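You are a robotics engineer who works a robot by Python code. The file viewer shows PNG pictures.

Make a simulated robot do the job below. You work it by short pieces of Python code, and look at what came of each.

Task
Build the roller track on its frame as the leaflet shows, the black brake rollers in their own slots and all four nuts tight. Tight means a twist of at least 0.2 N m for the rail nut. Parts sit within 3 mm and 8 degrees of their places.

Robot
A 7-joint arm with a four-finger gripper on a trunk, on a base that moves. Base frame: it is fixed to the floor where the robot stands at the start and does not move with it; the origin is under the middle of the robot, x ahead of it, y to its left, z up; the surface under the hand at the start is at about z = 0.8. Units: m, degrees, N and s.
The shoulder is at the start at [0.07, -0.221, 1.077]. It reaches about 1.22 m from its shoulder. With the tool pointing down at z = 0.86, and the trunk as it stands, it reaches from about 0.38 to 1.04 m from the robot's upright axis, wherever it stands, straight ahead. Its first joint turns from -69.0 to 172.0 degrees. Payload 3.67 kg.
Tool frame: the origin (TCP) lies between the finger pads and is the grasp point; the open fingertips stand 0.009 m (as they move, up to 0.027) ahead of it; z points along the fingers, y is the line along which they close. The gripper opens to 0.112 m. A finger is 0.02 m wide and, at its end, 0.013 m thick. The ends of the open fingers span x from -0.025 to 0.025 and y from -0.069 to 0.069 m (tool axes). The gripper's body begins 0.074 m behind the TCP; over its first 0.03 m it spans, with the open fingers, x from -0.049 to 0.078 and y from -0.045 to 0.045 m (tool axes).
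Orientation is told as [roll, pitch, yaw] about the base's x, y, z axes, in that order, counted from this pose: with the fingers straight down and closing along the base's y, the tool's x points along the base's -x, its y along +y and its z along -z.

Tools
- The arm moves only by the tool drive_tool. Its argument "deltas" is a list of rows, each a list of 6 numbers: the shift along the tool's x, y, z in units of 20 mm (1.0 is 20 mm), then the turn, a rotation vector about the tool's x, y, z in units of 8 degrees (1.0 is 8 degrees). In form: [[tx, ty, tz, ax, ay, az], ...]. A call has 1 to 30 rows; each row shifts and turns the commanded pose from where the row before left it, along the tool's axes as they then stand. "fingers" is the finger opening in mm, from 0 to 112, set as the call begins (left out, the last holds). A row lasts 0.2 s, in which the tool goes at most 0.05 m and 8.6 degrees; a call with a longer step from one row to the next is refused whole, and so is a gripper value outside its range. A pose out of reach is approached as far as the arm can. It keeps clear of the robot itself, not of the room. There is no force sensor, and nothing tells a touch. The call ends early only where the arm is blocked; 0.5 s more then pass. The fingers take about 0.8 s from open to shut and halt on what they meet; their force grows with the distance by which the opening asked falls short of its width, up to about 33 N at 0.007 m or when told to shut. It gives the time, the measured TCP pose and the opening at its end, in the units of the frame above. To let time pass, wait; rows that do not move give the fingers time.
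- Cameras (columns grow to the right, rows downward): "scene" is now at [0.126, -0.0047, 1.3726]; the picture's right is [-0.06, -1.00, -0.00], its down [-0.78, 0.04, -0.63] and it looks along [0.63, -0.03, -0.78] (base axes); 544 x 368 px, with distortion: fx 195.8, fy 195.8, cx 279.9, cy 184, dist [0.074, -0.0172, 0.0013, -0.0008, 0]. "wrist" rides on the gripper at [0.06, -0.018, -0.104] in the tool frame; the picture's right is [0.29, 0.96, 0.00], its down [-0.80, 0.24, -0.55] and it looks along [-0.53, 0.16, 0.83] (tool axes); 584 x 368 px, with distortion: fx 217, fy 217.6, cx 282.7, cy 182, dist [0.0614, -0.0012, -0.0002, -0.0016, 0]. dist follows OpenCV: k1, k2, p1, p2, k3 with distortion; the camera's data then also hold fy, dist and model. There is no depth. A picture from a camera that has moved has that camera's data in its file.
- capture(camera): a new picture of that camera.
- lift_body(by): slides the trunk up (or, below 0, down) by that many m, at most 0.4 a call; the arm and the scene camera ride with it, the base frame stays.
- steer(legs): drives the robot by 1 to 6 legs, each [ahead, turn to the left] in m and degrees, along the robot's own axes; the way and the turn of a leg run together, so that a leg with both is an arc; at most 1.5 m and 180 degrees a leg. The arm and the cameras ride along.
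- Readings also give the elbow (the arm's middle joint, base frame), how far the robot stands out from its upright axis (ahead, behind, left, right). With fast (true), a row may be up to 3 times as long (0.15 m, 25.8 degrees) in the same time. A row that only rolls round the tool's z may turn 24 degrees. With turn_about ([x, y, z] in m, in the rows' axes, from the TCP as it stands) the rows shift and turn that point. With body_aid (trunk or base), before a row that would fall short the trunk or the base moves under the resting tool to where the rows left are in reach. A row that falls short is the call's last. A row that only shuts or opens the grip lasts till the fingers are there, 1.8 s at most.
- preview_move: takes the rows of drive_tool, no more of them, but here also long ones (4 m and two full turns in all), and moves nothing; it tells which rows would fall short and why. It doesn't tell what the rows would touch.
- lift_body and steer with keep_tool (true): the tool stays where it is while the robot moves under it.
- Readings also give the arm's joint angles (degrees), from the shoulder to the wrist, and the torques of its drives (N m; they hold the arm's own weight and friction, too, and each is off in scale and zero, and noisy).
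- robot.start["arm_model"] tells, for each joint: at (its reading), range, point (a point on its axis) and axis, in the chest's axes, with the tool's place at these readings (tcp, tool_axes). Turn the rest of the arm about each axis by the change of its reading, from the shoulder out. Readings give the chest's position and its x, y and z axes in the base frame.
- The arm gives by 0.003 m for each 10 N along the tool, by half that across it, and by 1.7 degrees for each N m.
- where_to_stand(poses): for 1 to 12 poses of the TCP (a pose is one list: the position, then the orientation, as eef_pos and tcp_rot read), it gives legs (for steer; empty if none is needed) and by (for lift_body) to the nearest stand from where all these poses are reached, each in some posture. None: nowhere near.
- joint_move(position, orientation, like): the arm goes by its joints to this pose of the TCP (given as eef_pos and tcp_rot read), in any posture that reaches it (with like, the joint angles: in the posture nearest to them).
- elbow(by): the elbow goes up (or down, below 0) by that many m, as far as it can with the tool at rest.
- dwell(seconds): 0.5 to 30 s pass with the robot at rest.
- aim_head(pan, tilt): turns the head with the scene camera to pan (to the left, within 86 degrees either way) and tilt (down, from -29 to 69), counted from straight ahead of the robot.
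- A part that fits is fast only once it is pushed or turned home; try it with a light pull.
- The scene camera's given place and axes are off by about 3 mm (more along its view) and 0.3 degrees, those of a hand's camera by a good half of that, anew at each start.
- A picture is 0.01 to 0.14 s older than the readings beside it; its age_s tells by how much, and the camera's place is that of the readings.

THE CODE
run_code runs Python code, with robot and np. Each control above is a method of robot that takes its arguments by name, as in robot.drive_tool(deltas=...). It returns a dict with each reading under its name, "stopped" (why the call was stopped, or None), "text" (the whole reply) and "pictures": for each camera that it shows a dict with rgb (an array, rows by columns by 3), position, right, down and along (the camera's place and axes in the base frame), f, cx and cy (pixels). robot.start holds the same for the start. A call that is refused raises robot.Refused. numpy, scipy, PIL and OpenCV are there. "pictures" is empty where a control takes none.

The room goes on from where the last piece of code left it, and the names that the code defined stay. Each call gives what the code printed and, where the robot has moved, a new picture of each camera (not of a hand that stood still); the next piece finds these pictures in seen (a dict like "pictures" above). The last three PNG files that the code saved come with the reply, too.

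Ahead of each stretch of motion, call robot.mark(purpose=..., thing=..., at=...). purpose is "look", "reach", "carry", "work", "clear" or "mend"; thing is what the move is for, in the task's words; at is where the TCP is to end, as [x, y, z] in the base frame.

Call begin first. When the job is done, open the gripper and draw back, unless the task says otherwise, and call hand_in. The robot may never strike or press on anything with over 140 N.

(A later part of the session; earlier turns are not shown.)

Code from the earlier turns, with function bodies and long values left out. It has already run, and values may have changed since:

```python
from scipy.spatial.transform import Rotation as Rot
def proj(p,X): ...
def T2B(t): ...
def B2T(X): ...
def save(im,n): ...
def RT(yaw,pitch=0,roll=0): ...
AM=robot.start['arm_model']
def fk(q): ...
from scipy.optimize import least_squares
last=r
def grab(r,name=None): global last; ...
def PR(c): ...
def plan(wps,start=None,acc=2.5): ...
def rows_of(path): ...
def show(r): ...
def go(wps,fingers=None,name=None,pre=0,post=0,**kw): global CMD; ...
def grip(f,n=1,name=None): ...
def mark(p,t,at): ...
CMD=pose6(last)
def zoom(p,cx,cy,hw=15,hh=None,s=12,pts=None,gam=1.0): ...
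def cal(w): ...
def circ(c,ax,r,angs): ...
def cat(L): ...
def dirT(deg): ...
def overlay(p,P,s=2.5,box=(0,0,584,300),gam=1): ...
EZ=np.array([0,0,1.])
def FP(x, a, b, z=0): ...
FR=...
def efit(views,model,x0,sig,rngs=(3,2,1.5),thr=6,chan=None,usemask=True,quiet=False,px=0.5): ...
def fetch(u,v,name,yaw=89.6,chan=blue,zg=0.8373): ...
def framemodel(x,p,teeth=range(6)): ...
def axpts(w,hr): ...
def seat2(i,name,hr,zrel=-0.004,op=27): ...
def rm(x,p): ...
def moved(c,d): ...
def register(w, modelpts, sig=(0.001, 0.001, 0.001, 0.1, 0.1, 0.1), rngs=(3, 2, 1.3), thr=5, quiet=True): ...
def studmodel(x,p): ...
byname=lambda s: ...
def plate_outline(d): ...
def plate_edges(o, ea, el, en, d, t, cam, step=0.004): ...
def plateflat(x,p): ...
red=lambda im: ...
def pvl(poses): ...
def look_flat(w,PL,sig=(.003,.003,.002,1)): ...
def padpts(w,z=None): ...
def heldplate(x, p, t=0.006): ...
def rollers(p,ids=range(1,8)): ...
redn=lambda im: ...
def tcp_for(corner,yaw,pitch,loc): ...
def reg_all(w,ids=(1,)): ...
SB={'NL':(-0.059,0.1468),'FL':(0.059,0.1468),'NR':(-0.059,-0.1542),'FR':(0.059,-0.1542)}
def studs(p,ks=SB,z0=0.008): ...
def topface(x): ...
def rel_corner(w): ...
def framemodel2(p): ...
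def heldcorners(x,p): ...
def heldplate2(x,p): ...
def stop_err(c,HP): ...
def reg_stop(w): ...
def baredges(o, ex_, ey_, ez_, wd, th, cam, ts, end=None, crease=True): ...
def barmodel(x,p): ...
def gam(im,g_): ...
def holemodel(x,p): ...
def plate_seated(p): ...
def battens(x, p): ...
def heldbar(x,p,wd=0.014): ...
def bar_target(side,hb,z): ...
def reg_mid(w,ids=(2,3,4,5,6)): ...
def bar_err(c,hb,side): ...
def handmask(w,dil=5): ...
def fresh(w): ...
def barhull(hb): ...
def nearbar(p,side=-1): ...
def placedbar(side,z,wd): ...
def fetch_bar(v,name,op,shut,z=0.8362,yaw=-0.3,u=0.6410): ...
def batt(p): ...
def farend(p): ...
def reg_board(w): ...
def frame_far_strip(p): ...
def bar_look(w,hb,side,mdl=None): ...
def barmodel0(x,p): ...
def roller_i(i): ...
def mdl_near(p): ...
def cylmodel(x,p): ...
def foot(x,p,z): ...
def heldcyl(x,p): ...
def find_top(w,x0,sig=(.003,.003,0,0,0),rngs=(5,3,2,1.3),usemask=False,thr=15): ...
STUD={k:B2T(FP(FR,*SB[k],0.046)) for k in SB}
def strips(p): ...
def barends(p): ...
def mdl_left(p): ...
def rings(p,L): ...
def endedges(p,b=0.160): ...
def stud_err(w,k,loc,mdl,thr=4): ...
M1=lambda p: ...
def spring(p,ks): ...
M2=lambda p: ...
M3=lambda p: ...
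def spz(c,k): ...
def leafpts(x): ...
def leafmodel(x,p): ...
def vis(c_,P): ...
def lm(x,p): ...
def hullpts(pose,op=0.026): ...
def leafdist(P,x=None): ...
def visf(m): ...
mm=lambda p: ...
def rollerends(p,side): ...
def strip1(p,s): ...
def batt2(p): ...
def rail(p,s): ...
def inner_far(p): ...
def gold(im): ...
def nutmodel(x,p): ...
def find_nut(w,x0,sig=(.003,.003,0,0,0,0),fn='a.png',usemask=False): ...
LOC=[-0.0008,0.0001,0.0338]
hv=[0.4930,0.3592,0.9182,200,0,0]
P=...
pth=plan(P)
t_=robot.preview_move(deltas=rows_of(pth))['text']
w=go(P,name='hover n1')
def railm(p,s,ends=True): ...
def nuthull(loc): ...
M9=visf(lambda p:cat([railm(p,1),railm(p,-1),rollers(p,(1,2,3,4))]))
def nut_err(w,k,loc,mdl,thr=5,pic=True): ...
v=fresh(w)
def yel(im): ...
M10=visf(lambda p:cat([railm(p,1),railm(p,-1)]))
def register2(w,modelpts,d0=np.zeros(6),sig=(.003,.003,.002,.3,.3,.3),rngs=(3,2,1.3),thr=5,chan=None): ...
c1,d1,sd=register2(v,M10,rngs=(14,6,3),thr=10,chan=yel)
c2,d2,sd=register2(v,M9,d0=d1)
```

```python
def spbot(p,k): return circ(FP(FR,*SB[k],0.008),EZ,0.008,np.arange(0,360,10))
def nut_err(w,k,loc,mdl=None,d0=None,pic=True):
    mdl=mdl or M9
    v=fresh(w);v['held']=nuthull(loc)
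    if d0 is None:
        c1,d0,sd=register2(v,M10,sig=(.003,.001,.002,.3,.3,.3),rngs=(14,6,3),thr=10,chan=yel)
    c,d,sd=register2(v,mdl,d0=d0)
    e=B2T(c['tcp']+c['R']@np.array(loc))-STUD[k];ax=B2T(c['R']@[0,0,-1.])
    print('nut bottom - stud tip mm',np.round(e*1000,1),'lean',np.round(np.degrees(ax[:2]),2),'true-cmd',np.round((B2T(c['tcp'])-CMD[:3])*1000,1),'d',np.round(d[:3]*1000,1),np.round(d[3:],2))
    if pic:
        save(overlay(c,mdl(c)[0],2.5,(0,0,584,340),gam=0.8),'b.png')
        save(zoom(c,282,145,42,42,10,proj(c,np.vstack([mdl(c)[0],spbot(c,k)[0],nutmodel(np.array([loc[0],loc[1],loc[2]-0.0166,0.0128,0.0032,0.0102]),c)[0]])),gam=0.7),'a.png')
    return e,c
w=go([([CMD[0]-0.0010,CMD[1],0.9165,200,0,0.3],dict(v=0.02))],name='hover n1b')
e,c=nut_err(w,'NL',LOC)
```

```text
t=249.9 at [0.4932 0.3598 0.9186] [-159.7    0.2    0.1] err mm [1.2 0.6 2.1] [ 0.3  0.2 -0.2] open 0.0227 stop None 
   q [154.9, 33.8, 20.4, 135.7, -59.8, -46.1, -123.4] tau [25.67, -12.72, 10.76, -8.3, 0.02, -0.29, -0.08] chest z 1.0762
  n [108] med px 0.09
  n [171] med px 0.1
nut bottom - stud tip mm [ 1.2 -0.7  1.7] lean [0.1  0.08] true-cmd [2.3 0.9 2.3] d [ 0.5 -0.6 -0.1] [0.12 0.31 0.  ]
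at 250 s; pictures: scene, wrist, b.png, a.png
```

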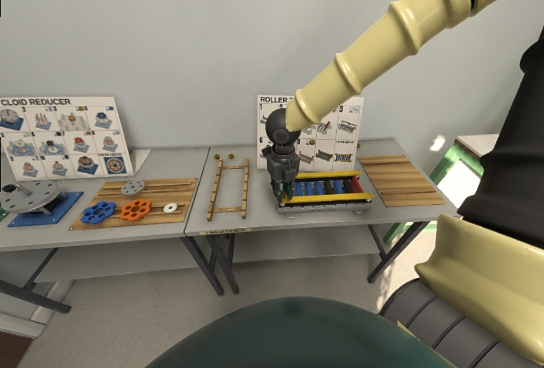

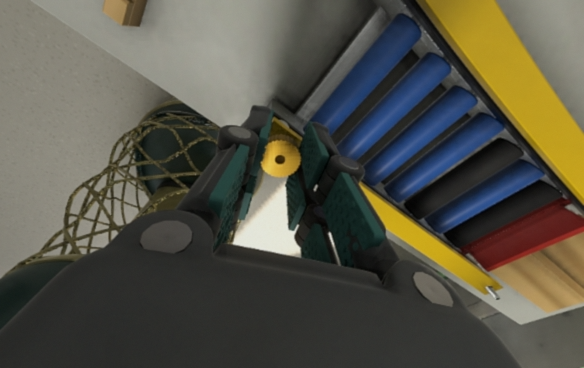

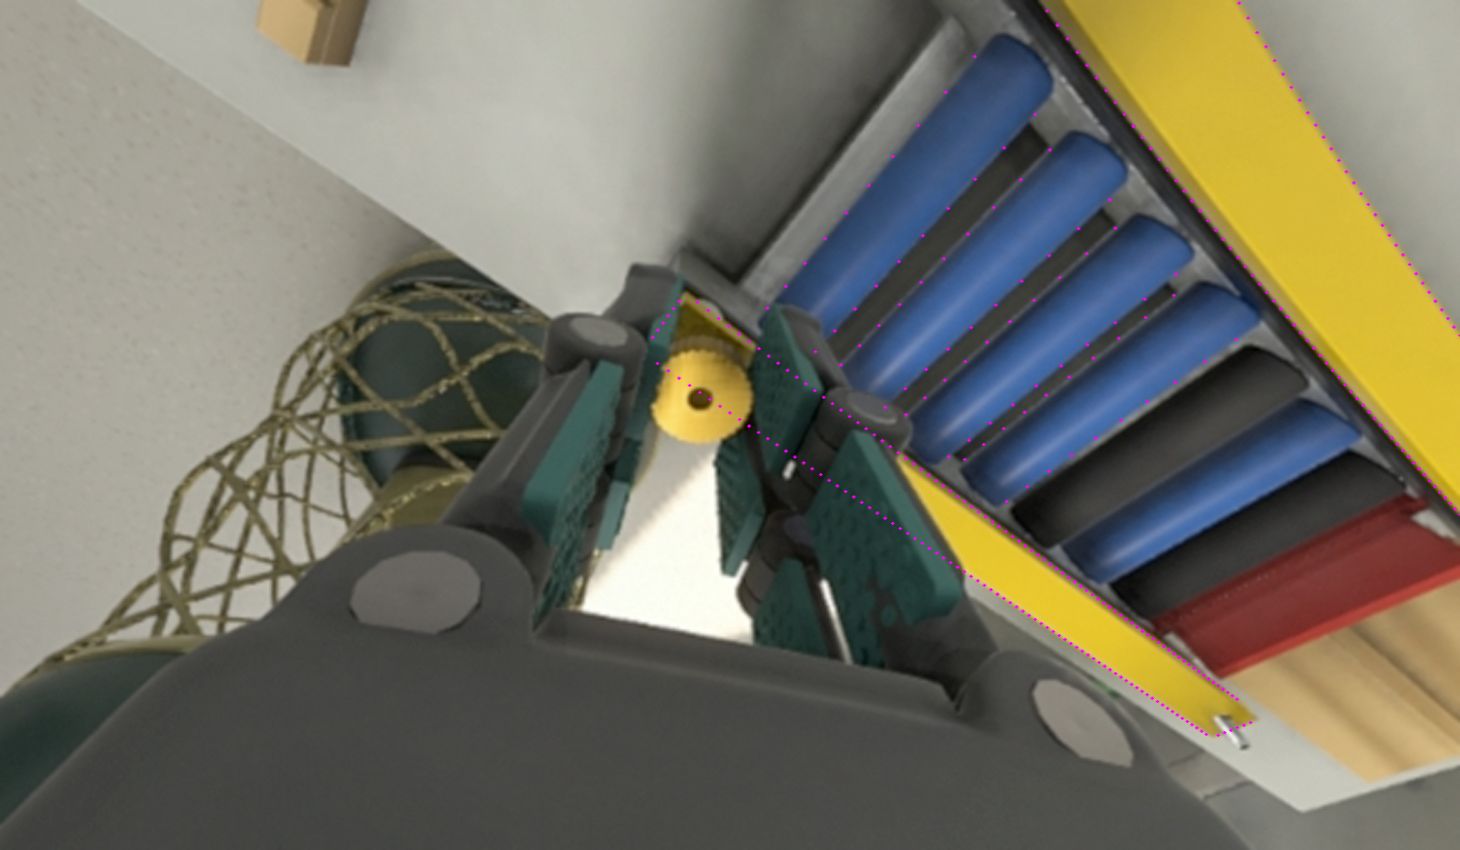

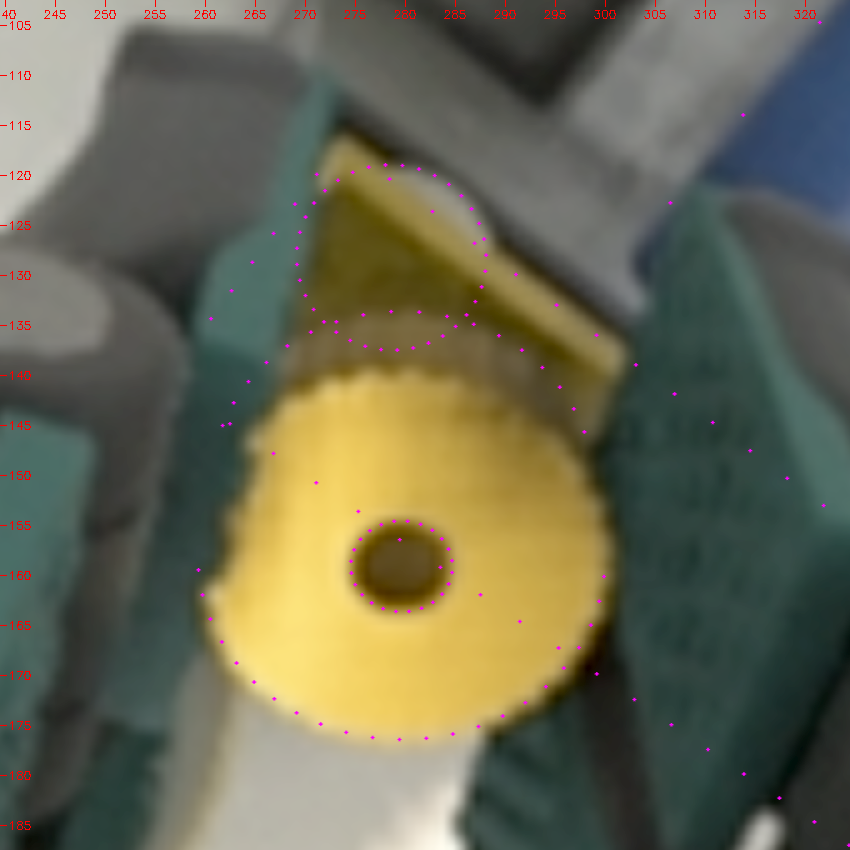

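```python
w=go([([CMD[0]-0.0008,CMD[1]+0.0004,0.9158],dict(v=0.02))],name='hover n1c')
e,c=nut_err(w,'NL',LOC,pic=False)
```

```text
t=250.2 at [0.4918 0.36   0.918 ] [-159.7    0.2    0.1] err mm [0.6 0.4 2.2] [ 0.3  0.2 -0.2] open 0.0227 stop None 
   q [154.8, 33.7, 20.4, 135.8, -59.8, -46.0, -123.2] tau [25.33, -12.52, 10.46, -7.83, -0.11, -0.18, -0.09] chest z 1.0762
  n [109] med px 0.11
  n [174] med px 0.11
nut bottom - stud tip mm [ 0.5 -0.   1.2] lean [0.04 0.1 ] true-cmd [2.3 1.2 2.5] d [ 0.8 -1.   0.4] [ 0.07  0.24 -0.01]
at 250 s; pictures: scene, wrist
```

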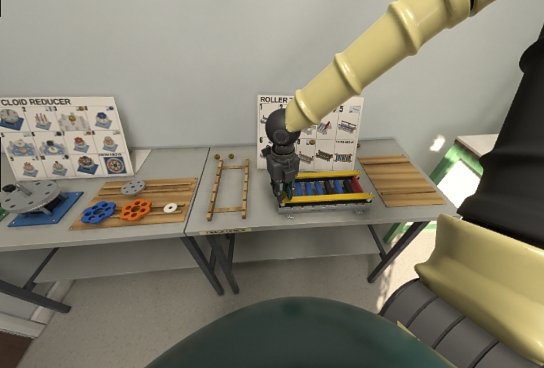

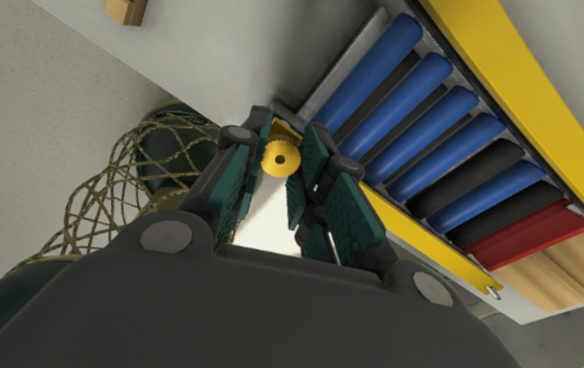

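```python
w=go([([CMD[0]-0.0003,CMD[1],0.9108],dict(v=0.012))],name='n1 on')
e,c=nut_err(w,'NL',LOC,pic=False)
x,c=find_nut(w,[-0.0009,0,0.0172,0.0128,0.0032,0.0102],(.003,.003,0,0,0,0),usemask=True)
```

```text
t=251.2 at [0.4914 0.36   0.9127] [-159.7    0.3    0.2] err mm [0.5 0.4 1.9] [ 0.3  0.3 -0.1] open 0.0227 stop None 
   q [154.5, 33.3, 20.1, 136.0, -60.5, -45.3, -122.6] tau [24.64, -12.39, 10.8, -7.19, 0.3, -0.17, -0.09] chest z 1.0762
  n [101] med px 0.12
  n [165] med px 0.11
nut bottom - stud tip mm [-0.2 -0.3 -3.7] lean [-0.14  0.15] true-cmd [1.8 1.  2.6] d [ 0.9 -0.7  0.2] [0.04 0.2  0.02]
  n [42] med px 0.11
nut in tool [-0.0009  0.      0.0172  0.0128  0.0032  0.0102] [0.0001 0.0001 0.     0.     0.     0.    ]
at 251 s; pictures: scene, wrist, a.png
```

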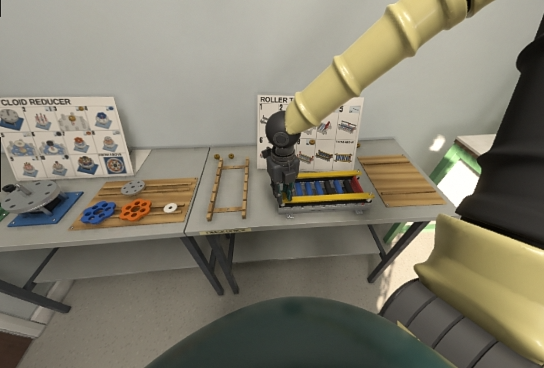

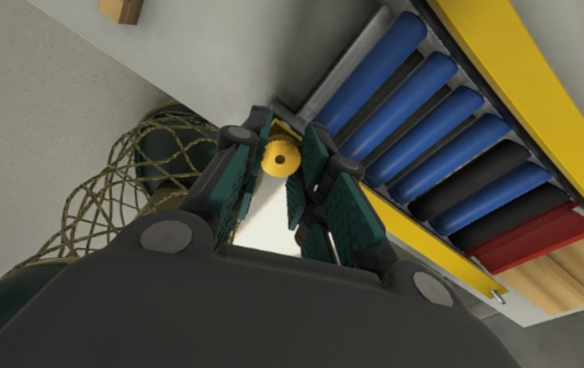

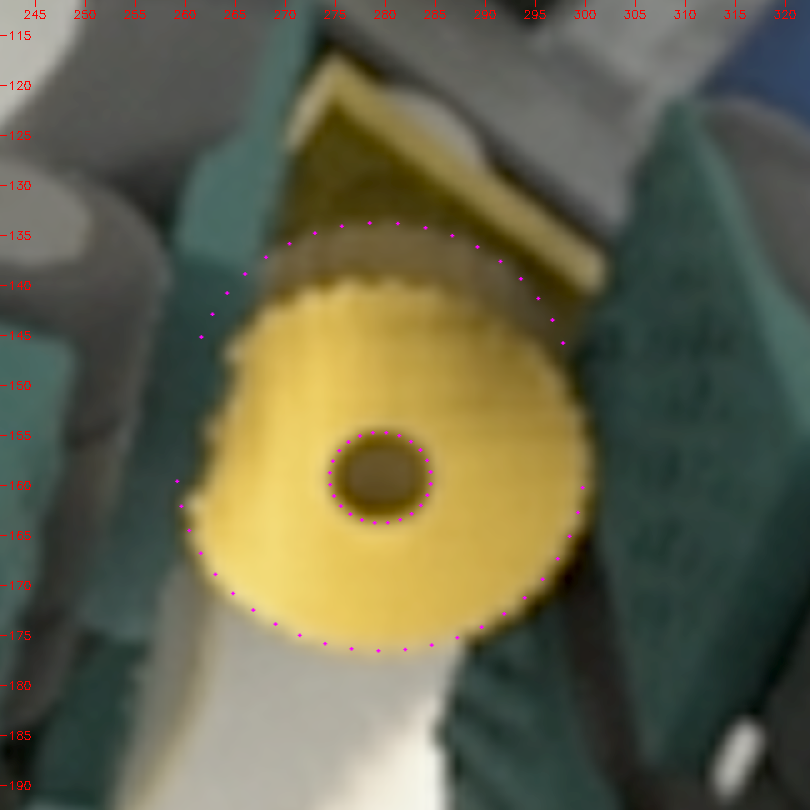

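```python
w=go([([CMD[0],CMD[1]+0.0001,0.9068],dict(v=0.012))],name='n1 on2')
e,c=nut_err(w,'NL',LOC,pic=False)
x,c=find_nut(w,[-0.0009,0,0.0172,0.0128,0.0032,0.0102],(.003,.003,0,0,0,0),usemask=True)
```

```text
t=252.0 at [0.4915 0.3599 0.9083] [-159.9    0.3    0.5] err mm [0.6 0.2 1.5] [0.1 0.3 0.2] open 0.0227 stop None 
   q [154.0, 33.0, 19.9, 136.0, -61.0, -44.8, -122.2] tau [26.41, -12.05, 12.26, -7.68, 0.13, 0.58, -0.14] chest z 1.0761
  n [96] med px 0.12
  n [155] med px 0.11
nut bottom - stud tip mm [ 0.5 -0.4 -8.7] lean [-0.15  0.27] true-cmd [2.5 0.9 1.7] d [ 1.3 -0.4 -0.2] [0.17 0.19 0.06]
  n [40] med px 0.13
nut in tool [-0.0009  0.      0.0172  0.0128  0.0032  0.0102] [0.0001 0.0001 0.     0.     0.     0.    ]
at 252 s; pictures: scene, wrist, a.png
```

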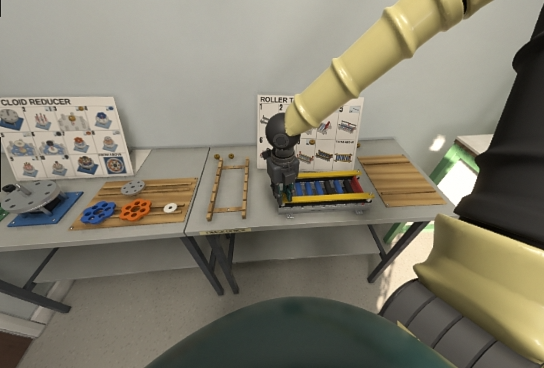

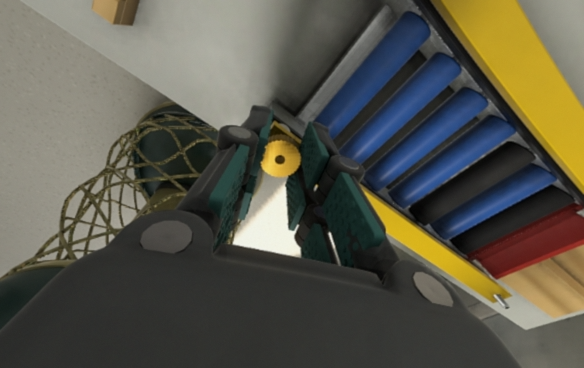

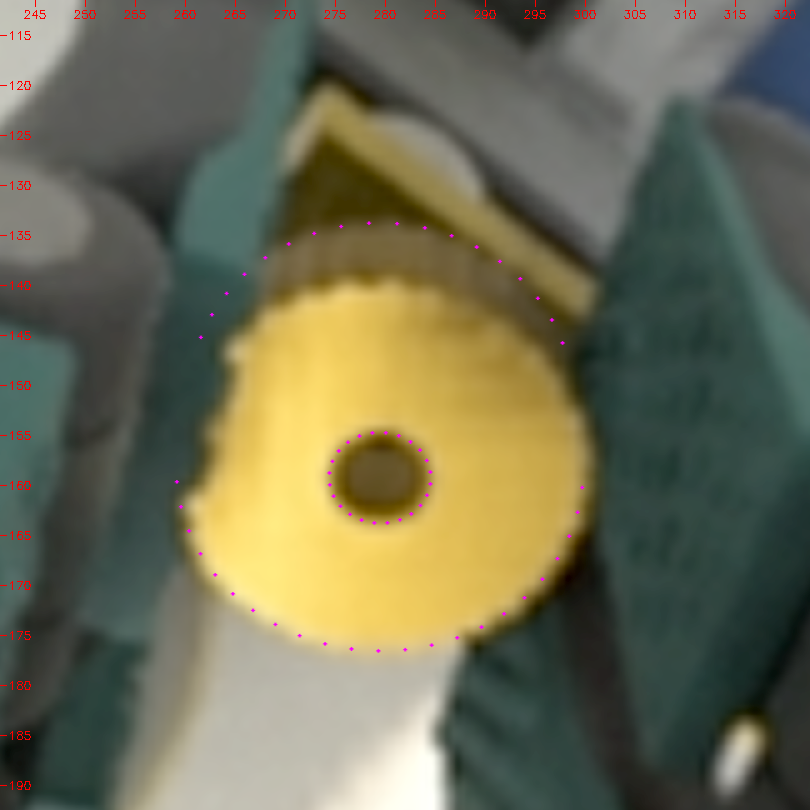

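```python
w=go([([CMD[0]-0.0002,CMD[1]+0.0002,0.9038],dict(v=0.012))],name='n1 on3')
e,c=nut_err(w,'NL',LOC,pic=False)
x,c=find_nut(w,[-0.0009,0,0.0172,0.0128,0.0032,0.0102],(.003,.003,0,0,0,0),usemask=True)
def taus(n=1):
    r=robot.capture(camera='wrist');return r
print(last.keys())
```

```text
t=252.5 at [0.4914 0.36   0.9083] [-159.6    0.4    0.4] err mm [0.7 0.1 4.5] [0.4 0.4 0.1] open 0.0227 stop None 
   q [153.9, 32.9, 19.9, 136.0, -61.1, -44.7, -122.2] tau [22.5, -12.77, 10.22, -6.09, 0.42, 0.85, -0.15] chest z 1.0764
  n [95] med px 0.13
  n [157] med px 0.11
nut bottom - stud tip mm [ 0.6 -0.4 -8.9] lean [-0.25  0.35] true-cmd [2.7 0.7 4.4] d [ 1.3 -0.3 -0.4] [ 0.03  0.2  -0.1 ]
  n [40] med px 0.12
nut in tool [-0.0009  0.      0.0172  0.0128  0.0032  0.0102] [0.0001 0.0001 0.     0.     0.     0.    ]
dict_keys(['stopped', 'text', 'clock', 'eef_pos', 'tcp_rot', 'opening', 'joint angles', 'joint torques', 'elbow', "joints allow a turn about the tool's z of", 'trunk travel left (down, up)', 'robot x, y, heading', 'stands out', 'chest position', 'chest axes', 'head pan, tilt', 'pictures'])
at 253 s; pictures: scene, wrist, a.png
```

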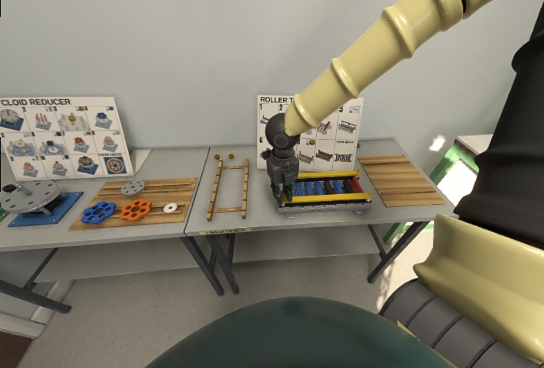

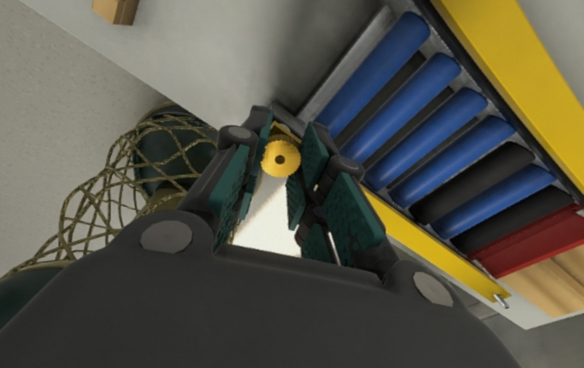

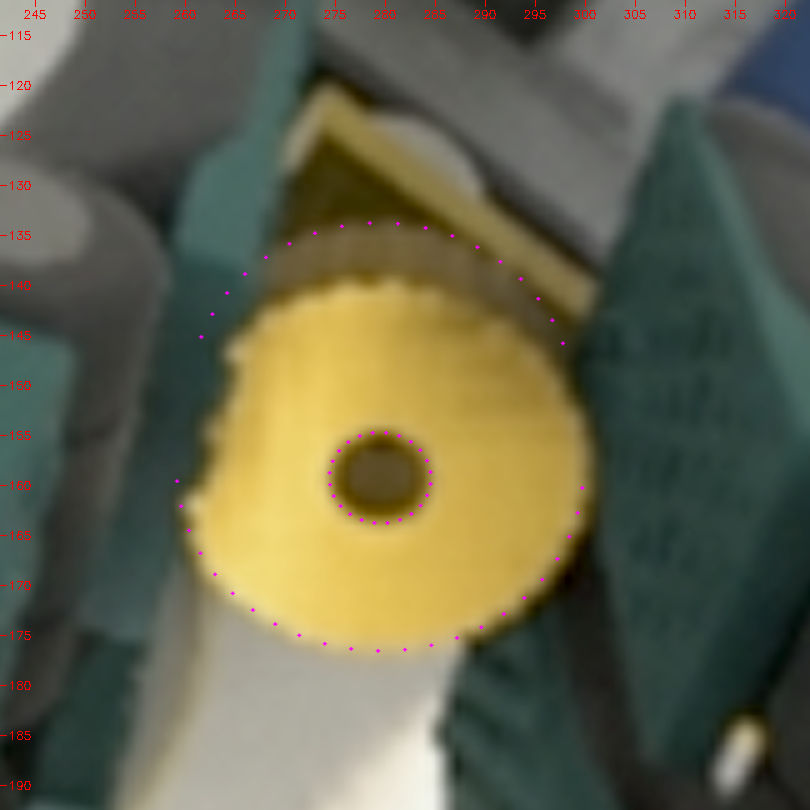

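```python
print(last['text'][:1500])
def jac(r,loc):
    q=np.array(r['joint angles']);M=np.eye(4);Js=[]
    tcp,Rt_,_=fk(q);pt=tcp+Rt_@np.array(loc)
    for i in range(7):
        a=np.array(AM['axis'][i]);a=a/np.linalg.norm(a);p=np.array(AM['point'][i])
        aw_=M[:3,:3]@a;pw=M[:3,:3]@p+M[:3,3];Js.append(np.r_[np.cross(aw_,pt-pw),aw_])
        R=Rot.from_rotvec(a*np.radians(q[i]-AM['at'][i])).as_matrix();E=np.eye(4);E[:3,:3]=R;E[:3,3]=p-R@p;M=M@E
    J=np.array(Js);C=np.array(r['chest axes']).T
    return np.hstack([B2T(J[:,:3]@C.T),B2T(J[:,3:]@C.T)])
def force(r,free,loc=LOC):
    J=jac(r,loc);s_=np.array([.7,.7,.4,.4,.08,.1,.05]);dt=np.array(r['joint torques'])-np.array(free)
    A=np.vstack([J/s_[:,None],np.diag([0,0,0,1/.1,1/.1,1/1.])[3:]]);b=np.r_[dt/s_,0,0,0]
    return np.linalg.lstsq(A,b,rcond=None)[0]
FREE=[25.5,-12.6,10.6,-8.05,-0.05,-0.22,-0.09]
print('force by hand on nut (T)',np.round(force(last,FREE),2))
```

```text
clock: 252.5
eef_pos: [0.5752, 0.2006, 0.9083]
tcp_rot: [0.4, 0.4, -176.6]
opening: 0.0227
joint angles: [153.9, 32.9, 19.9, 136.0, -61.1, -44.7, -122.2]
joint torques: [22.5, -12.77, 10.22, -6.09, 0.42, 0.85, -0.15]
elbow: [0.3777, -0.0837, 1.4603]
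joints allow a turn about the tool's z of: [250.0, -60.0]
trunk travel left (down, up): [-0.525, 0.315]
robot x, y, heading: [0.0537, 0.3863, 3.4]
stands out: [0.599, 0.28, 0.3, 0.584]
chest position: [0.0521, 0.3899, 1.0764]
chest axes: [[0.9984, 0.0562, 0.0002], [-0.0562, 0.9984, 0.0006], [-0.0002, -0.0007, 1.0]]
head pan, tilt: [-25.0, 45.1]
force by hand on nut (T) [-1.67  4.38 -8.08  0.03  0.02  0.05]
at 253 s; pictures: none, as the robot has not moved
```

```python
def twist(deg,d=(0,0,0),step=24.,name=None,fingers=None,tail=(),quiet=False):
    # deg>0: clockwise from above; the shift d (T frame) rides on a first short row
    global CMD
    rows=[];sg=np.sign(deg);left=abs(deg)-sum(tail);c=CMD.copy()
    if np.any(d):
        n=c.copy();n[:3]+=d;a=min(8.,left);n[3]-=sg*a;rows+=rows_of([c,n]);c=n;left-=a
    n_=int(np.ceil(left/step-1e-9))
    for a in [left/n_]*n_+list(tail) if n_ else list(tail):
        rows.append([0.,0.,0.,0.,0.,float(sg*a/8)])
    p,R=PR(c);rest=sg*(left+sum(tail));R2=R@Rot.from_euler('z',rest,degrees=True).as_matrix()
    yw=c[3]-rest;e=Rot.from_matrix(RT(yw).T@R2).as_rotvec()   # tilt rides with the tool
    s=least_squares(lambda y:Rot.from_matrix(RT(yw+y[0],y[1],y[2]).T@R2).as_rotvec(),[0,0,0.]).x
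    c[3:]=[yw+s[0],s[1],s[2]]
    t_=robot.preview_move(deltas=rows)['text']
    assert 'every row' in t_,t_
    kw={} if fingers is None else dict(fingers=fingers)
    r=robot.drive_tool(deltas=rows,**kw);CMD=c;show(r)
    print('   allow',r["joints allow a turn about the tool's z of"])
    if r['stopped']: print('STOPPED',r['text'])
    return grab(r,name)
for a in (240,264,288): print(a,robot.preview_move(deltas=[[0,0,0,0,0,3.]]*(a//24))['text'])
mark("work","first brass nut",(CMD[0],CMD[1],0.904))
w=twist(104,(0.0002,-0.0005,0),name='n1 t1')
e,c=nut_err(w,'NL',LOC)
print('force',np.round(force(last,FREE),2))
```

```text
240 every row is in reach
264 every row is in reach
288 every row is in reach
t=254.0 at [0.4916 0.3598 0.9078] [96.5  0.  -0.2] err mm [0.7 0.4 4. ] [ 0.5 -0.3 -0.2] open 0.0227 stop None 
   q [159.4, 11.5, 6.2, 135.9, -29.3, -27.1, -47.9] tau [22.72, -5.24, 3.86, -6.52, 0.04, -0.65, -0.11] chest z 1.0761
   allow [140.0, -160.0]
  n [53] med px 0.13
  n [64] med px 0.17
nut bottom - stud tip mm [-0.2 -0.6 -9.2] lean [-0.38  0.04] true-cmd [ 1.1 -0.3  4.1] d [-0.6 -0.3 -0.5] [-0.18 -0.17  0.18]
force [ 2.39 -5.77 -9.41  0.36  0.16 -0.18]
at 254 s; pictures: scene, wrist, b.png, a.png
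```

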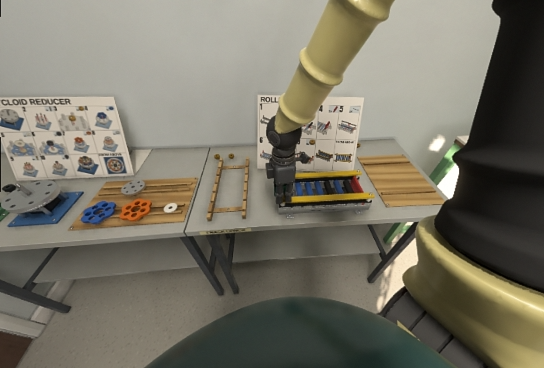

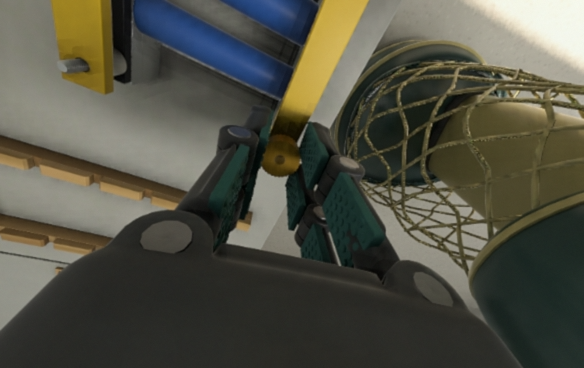

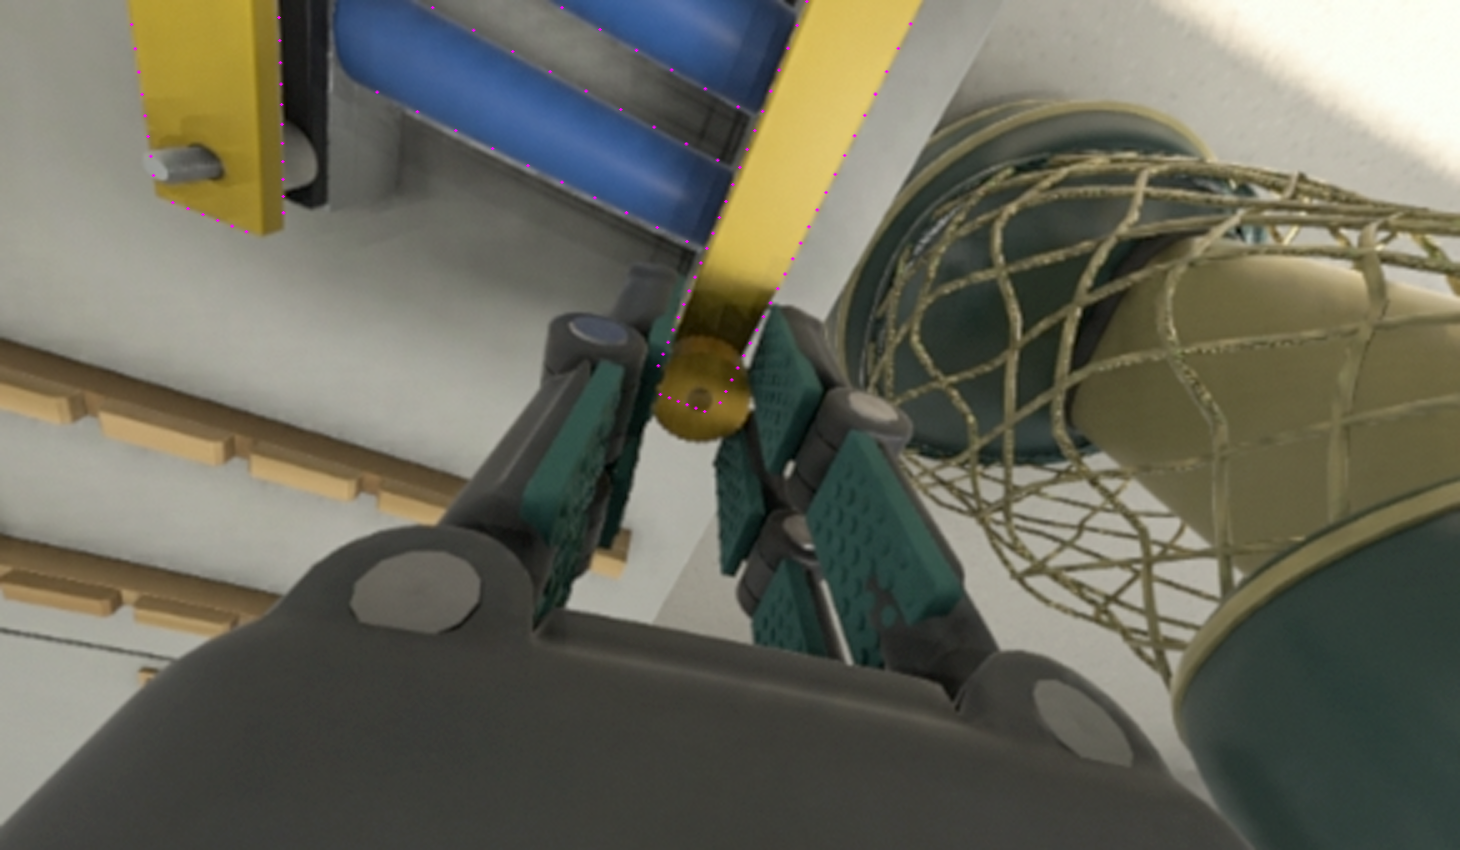

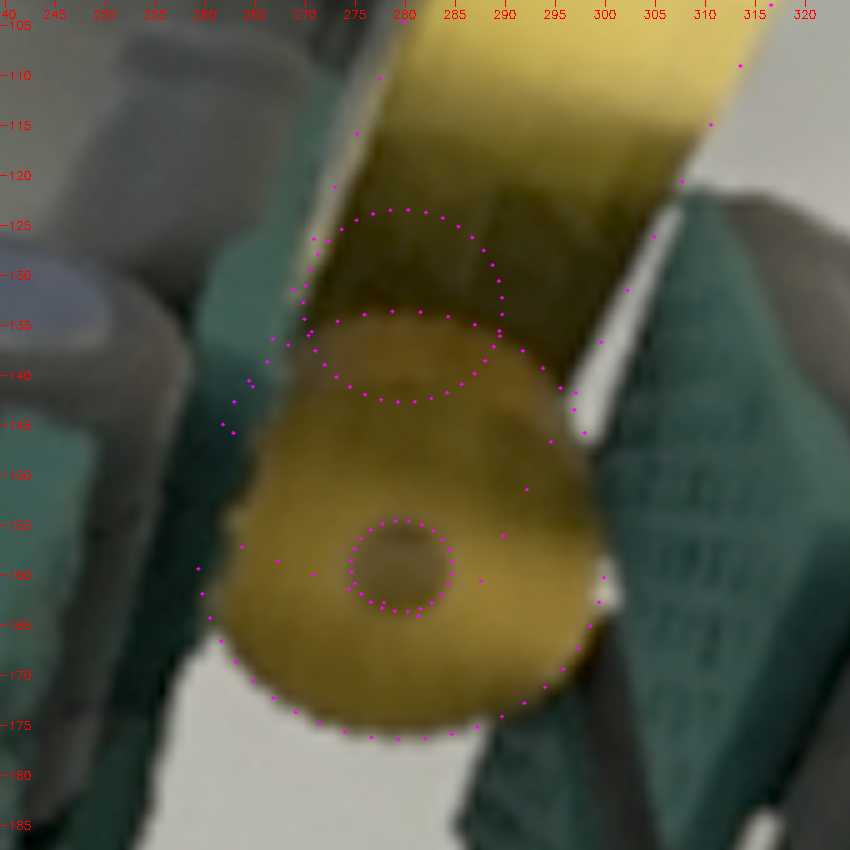

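```python
def sidef(r,loc=LOC):
    J=jac(r,loc);dt=np.array(r['joint torques'])[4:6]-[-0.06,-0.25]
    return np.linalg.lstsq(np.vstack([J[4:6,:2],0.02*np.eye(2)]),np.r_[dt-J[4:6,2]*0,0,0],rcond=None)[0]
print('side',np.round(sidef(last),1))
for a in (192,216,240,264): print(a,robot.preview_move(deltas=[[0,0,0,0,0,3.]]*(a//24))['text'][:200])
w=twist(120,name='n1 t2')
e,c=nut_err(w,'NL',LOC)
print('side',np.round(sidef(last),1))
```

```text
side [-1.7 -0.6]
192 every row is in reach
216 every row is in reach
240 every row is in reach
264 every row is in reach
t=255.5 at [0.4911 0.359  0.9071] [-23.8  -0.3   0.3] err mm [ 0.2 -0.4  3.3] [ 0.2 -0.1  0.5] open 0.0227 stop None 
   q [159.6, -9.5, -4.5, 136.0, 24.4, -25.9, 21.0] tau [23.82, 4.12, -0.33, -7.59, 0.16, -0.59, -0.02] chest z 1.0762
   allow [20.0, -280.0]
  n [77] med px 0.11
  n [86] med px 0.17
nut bottom - stud tip mm [-0.   0.  -8.4] lean [-1.28 -0.73] true-cmd [-0.2  0.8  4.9] d [-0.2  0.2  1.1] [ 0.33 -1.09  0.07]
side [-1.2  2. ]
at 255 s; pictures: scene, wrist, b.png, a.png
```

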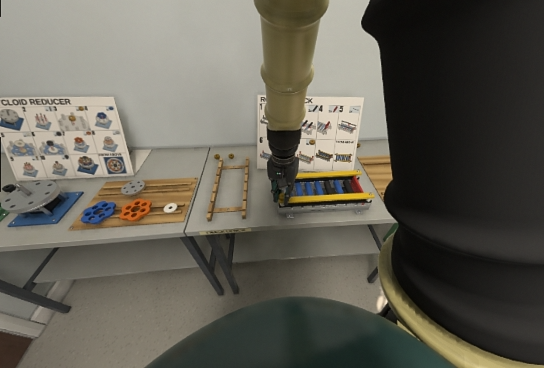

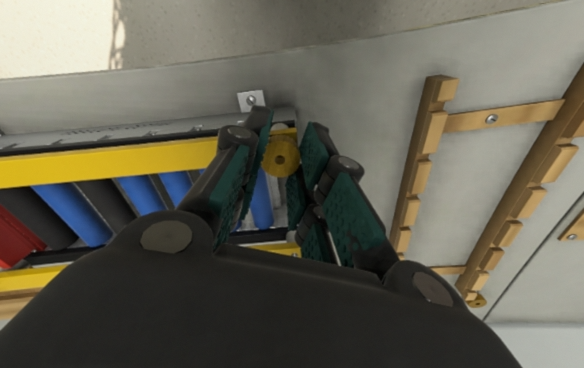

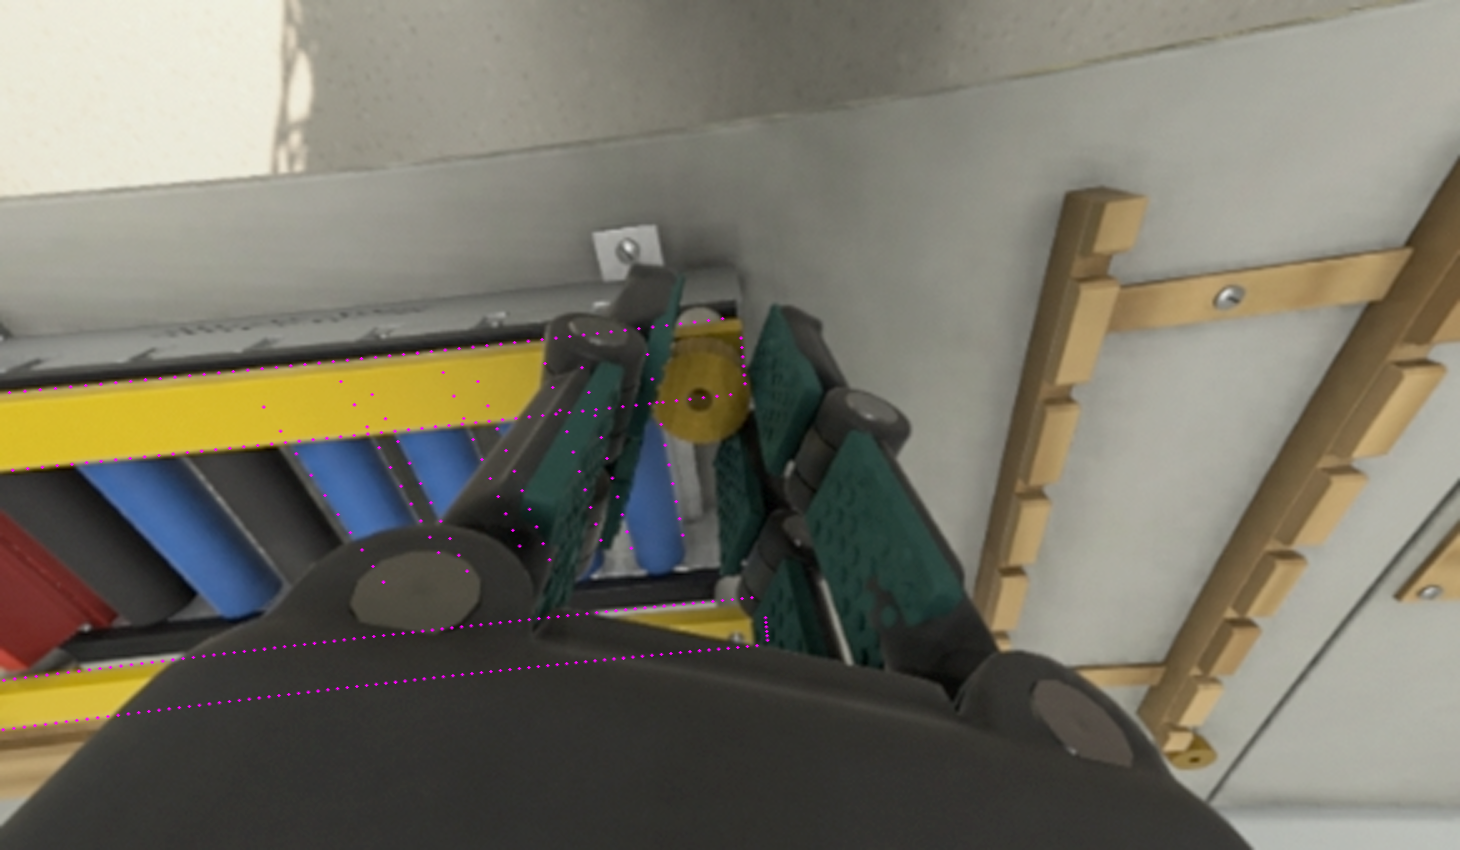

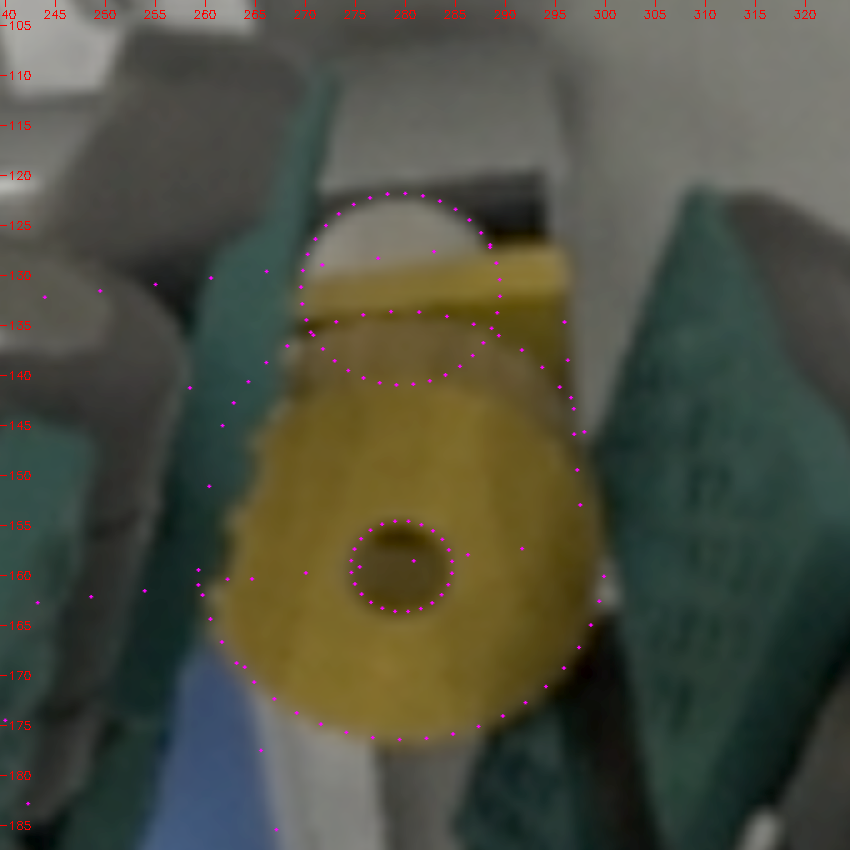

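```python
for a in (24,48,96,120,144,168,192): print(a,robot.preview_move(deltas=[[0,0,0,0,0,3.]]*(a//24))['text'][:300])
print(last['text'])
```

```text
24 every row is in reach
48 every row is in reach
96 every row is in reach
120 every row is in reach
144 every row is in reach
168 would fall short: row 7 (row 7: the arm would meet the robot's body; short by 0.0 m and 8.0 degrees; another posture of the arm reaches the last pose; with body_aid the robot looks for a place from which the rows are in reach)
192 would fall short: row 7, 8 (row 7: the arm would meet the robot's body; short by 0.0 m and 8.0 degrees; another posture of the arm reaches the last pose; with body_aid the robot looks for a place from which the rows are in reach)
clock: 255.5
eef_pos: [0.5746, 0.1997, 0.9071]
tcp_rot: [0.3, -0.3, -40.8]
opening: 0.0227
joint angles: [159.6, -9.5, -4.5, 136.0, 24.4, -25.9, 21.0]
joint torques: [23.82, 4.12, -0.33, -7.59, 0.16, -0.59, -0.02]
elbow: [0.3419, 0.2677, 1.5458]
joints allow a turn about the tool's z of: [20.0, -280.0]
trunk travel left (down, up): [-0.525, 0.315]
robot x, y, heading: [0.0537, 0.3863, 3.4]
stands out: [0.578, 0.28, 0.3, 0.3]
chest position: [0.0523, 0.3898, 1.0762]
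chest axes: [[0.9984, 0.0562, 0.0], [-0.0562, 0.9984, 0.0007], [0.0, -0.0007, 1.0]]
head pan, tilt: [-25.0, 45.1]
at 255 s; pictures: scene, wrist
```

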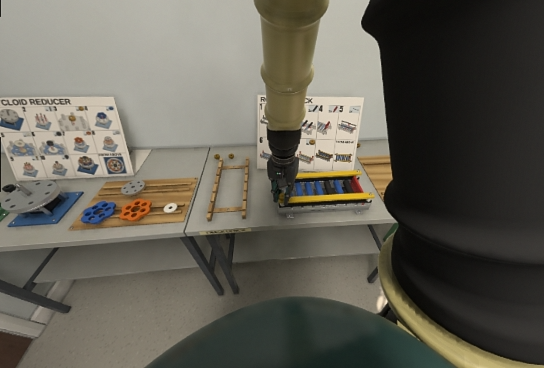

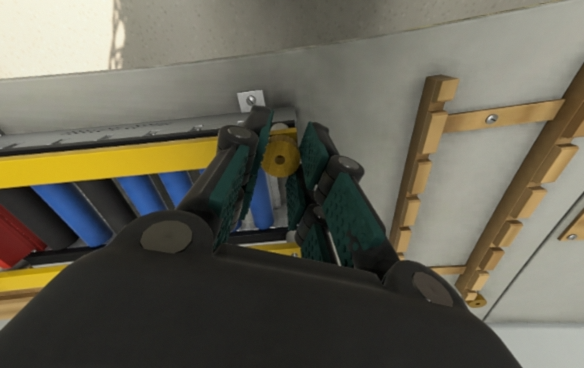

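```python
w=twist(96,name='n1 t3')
M11=visf(lambda p:cat([railm(p,1),railm(p,-1),rollers(p,(1,2,3,4)),studs(p,['FL'],0.036),endedges(p)]))
e,c=nut_err(w,'NL',LOC,M11)
print('side',np.round(sidef(last),1))
```

```text
t=256.7 at [0.4911 0.3591 0.9068] [-119.8   -0.1    0.3] err mm [ 0.2 -0.3  3. ] [0.2 0.1 0.1] open 0.0227 stop None 
   q [158.9, -15.3, -7.4, 136.0, 36.1, -28.9, 105.9] tau [23.44, 7.21, -2.68, -6.86, 0.05, -0.8, -0.05] chest z 1.0769
   allow [0.0, -360.0]
  n [72] med px 0.18
  n [116] med px 0.13
nut bottom - stud tip mm [ 0.1 -0.8 -9.2] lean [0.07 0.15] true-cmd [1.8 1.  4.1] d [ 1.4 -0.2  0.5] [0.21 0.25 0.33]
side [-1.9  1.3]
at 257 s; pictures: scene, wrist, b.png, a.png
```

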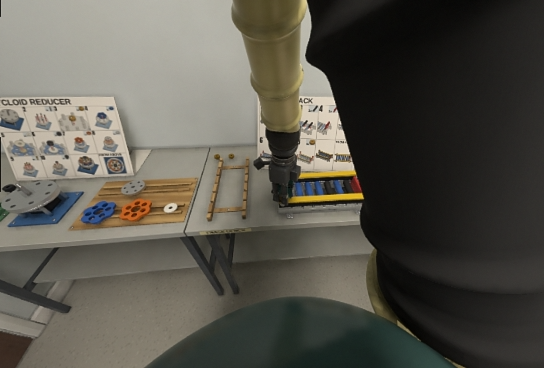

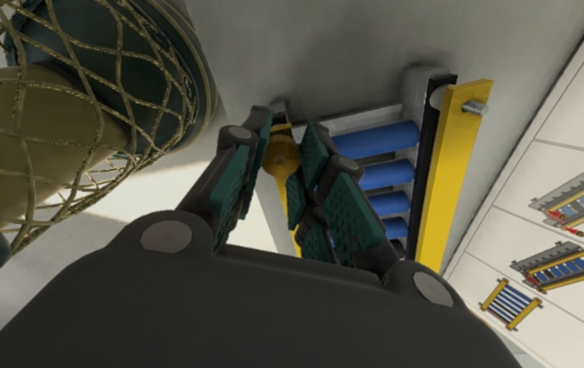

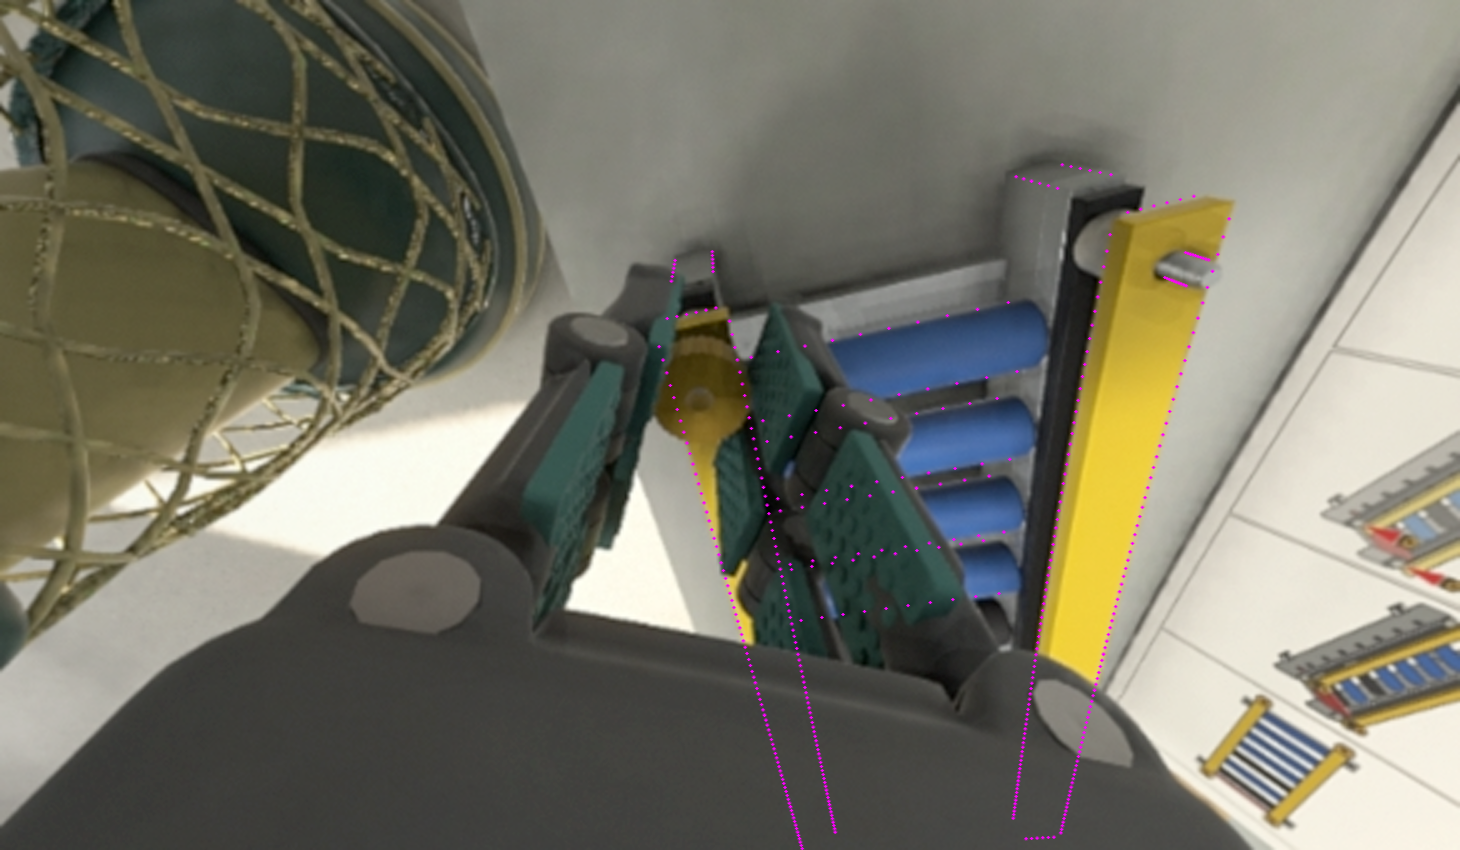

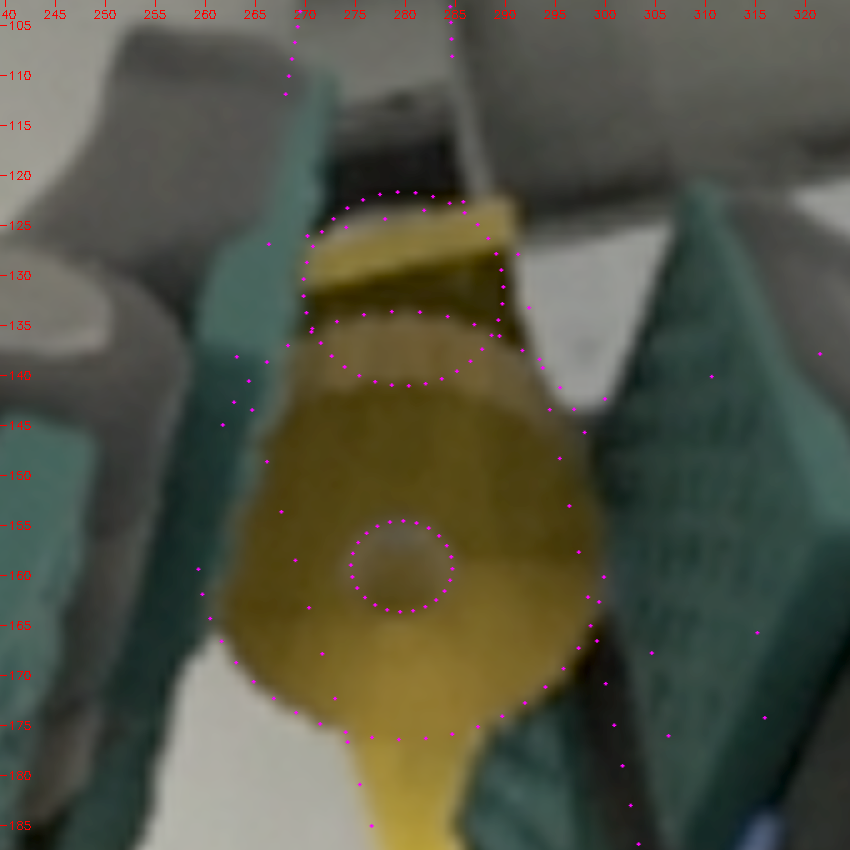

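```python
def twist(deg,d=(0,0,0),step=24.,name=None,fingers=None,tail=()):
    # deg>0: clockwise from above; the shift d (T frame) rides on a first short row
    global CMD
    rows=[[0.]*6] if fingers is not None else [];sg=np.sign(deg);left=abs(deg)-sum(tail);c=CMD.copy()
    if np.any(d):
        n=c.copy();n[:3]+=d;a=min(8.,left);n[3]-=sg*a;rows+=rows_of([c,n]);c=n;left-=a
    n_=int(np.ceil(left/step-1e-9))
    for a in ([left/n_]*n_ if n_ else [])+list(tail): rows.append([0.,0.,0.,0.,0.,float(sg*a/8)])
    p,R=PR(c);rest=sg*(left+sum(tail));R2=R@Rot.from_euler('z',rest,degrees=True).as_matrix();yw=c[3]-rest
    s=least_squares(lambda y:Rot.from_matrix(RT(yw+y[0],y[1],y[2]).T@R2).as_rotvec(),[0,0,0.]).x
    c[3:]=[yw+s[0],s[1],s[2]]
    t_=robot.preview_move(deltas=rows)['text'];assert 'every row' in t_,t_
    kw={} if fingers is None else dict(fingers=fingers)
    r=robot.drive_tool(deltas=rows,**kw);CMD=c;show(r)
    if r['stopped']: print('STOPPED',r['text'])
    return grab(r,name)
w=twist(-336,fingers=36,name='n1 back1')
def nut_world(w,k,mdl,x0=None):
    v=fresh(w);v['held']=nuthull(LOC)
    c1,d0,sd=register2(v,M10,sig=(.003,.001,.002,.3,.3,.3),rngs=(14,6,3),thr=10,chan=yel);c,d,sd=register2(v,mdl,d0=d0)
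    def m(x,p):
        top=T2B(STUD[k]+[x[0],x[1],x[2]]);return nutmodel(np.r_[p['R'].T@(top-p['tcp']),0.0128,0.0032,0.0102],p)
    x,sd=efit([c],m,[0,0,0.007] if x0 is None else x0,[.0002,.0002,.003],rngs=(3,2,1.3),thr=3,usemask=True)
    print('nut top - stud tip mm',np.round(x*1000,2),np.round(sd*1000,2),'in tool',np.round(c['R'].T@(T2B(STUD[k]+x)-c['tcp'])*1000,1),'true-cmd',np.round((B2T(c['tcp'])-CMD[:3])*1000,1))
    save(zoom(c,282,145,42,42,10,proj(c,np.vstack([mdl(c)[0],m(x,c)[0]])),gam=0.7),'a.png');return x,c
x,c=nut_world(w,'NL',M9)
```

```text
t=260.4 at [0.4909 0.3601 0.9063] [-143.6    0.     0.3] err mm [-0.   0.7  2.5] [0.4 0.1 0. ] open 0.0355 stop None 
   q [146.4, 45.1, 31.0, 136.1, -70.5, -57.3, -130.8] tau [26.31, -15.31, 13.05, -6.46, -0.02, -0.17, -0.04] chest z 1.0773
  n [174] med px 0.11
  n [208] med px 0.13
  n [6] med px 0.38
nut top - stud tip mm [0.05 0.05 1.72] [0.19 0.19 0.9 ] in tool [ 0.2 -1.1 20.3] true-cmd [1.8 0.  1.5]
at 260 s; pictures: scene, wrist, a.png
```

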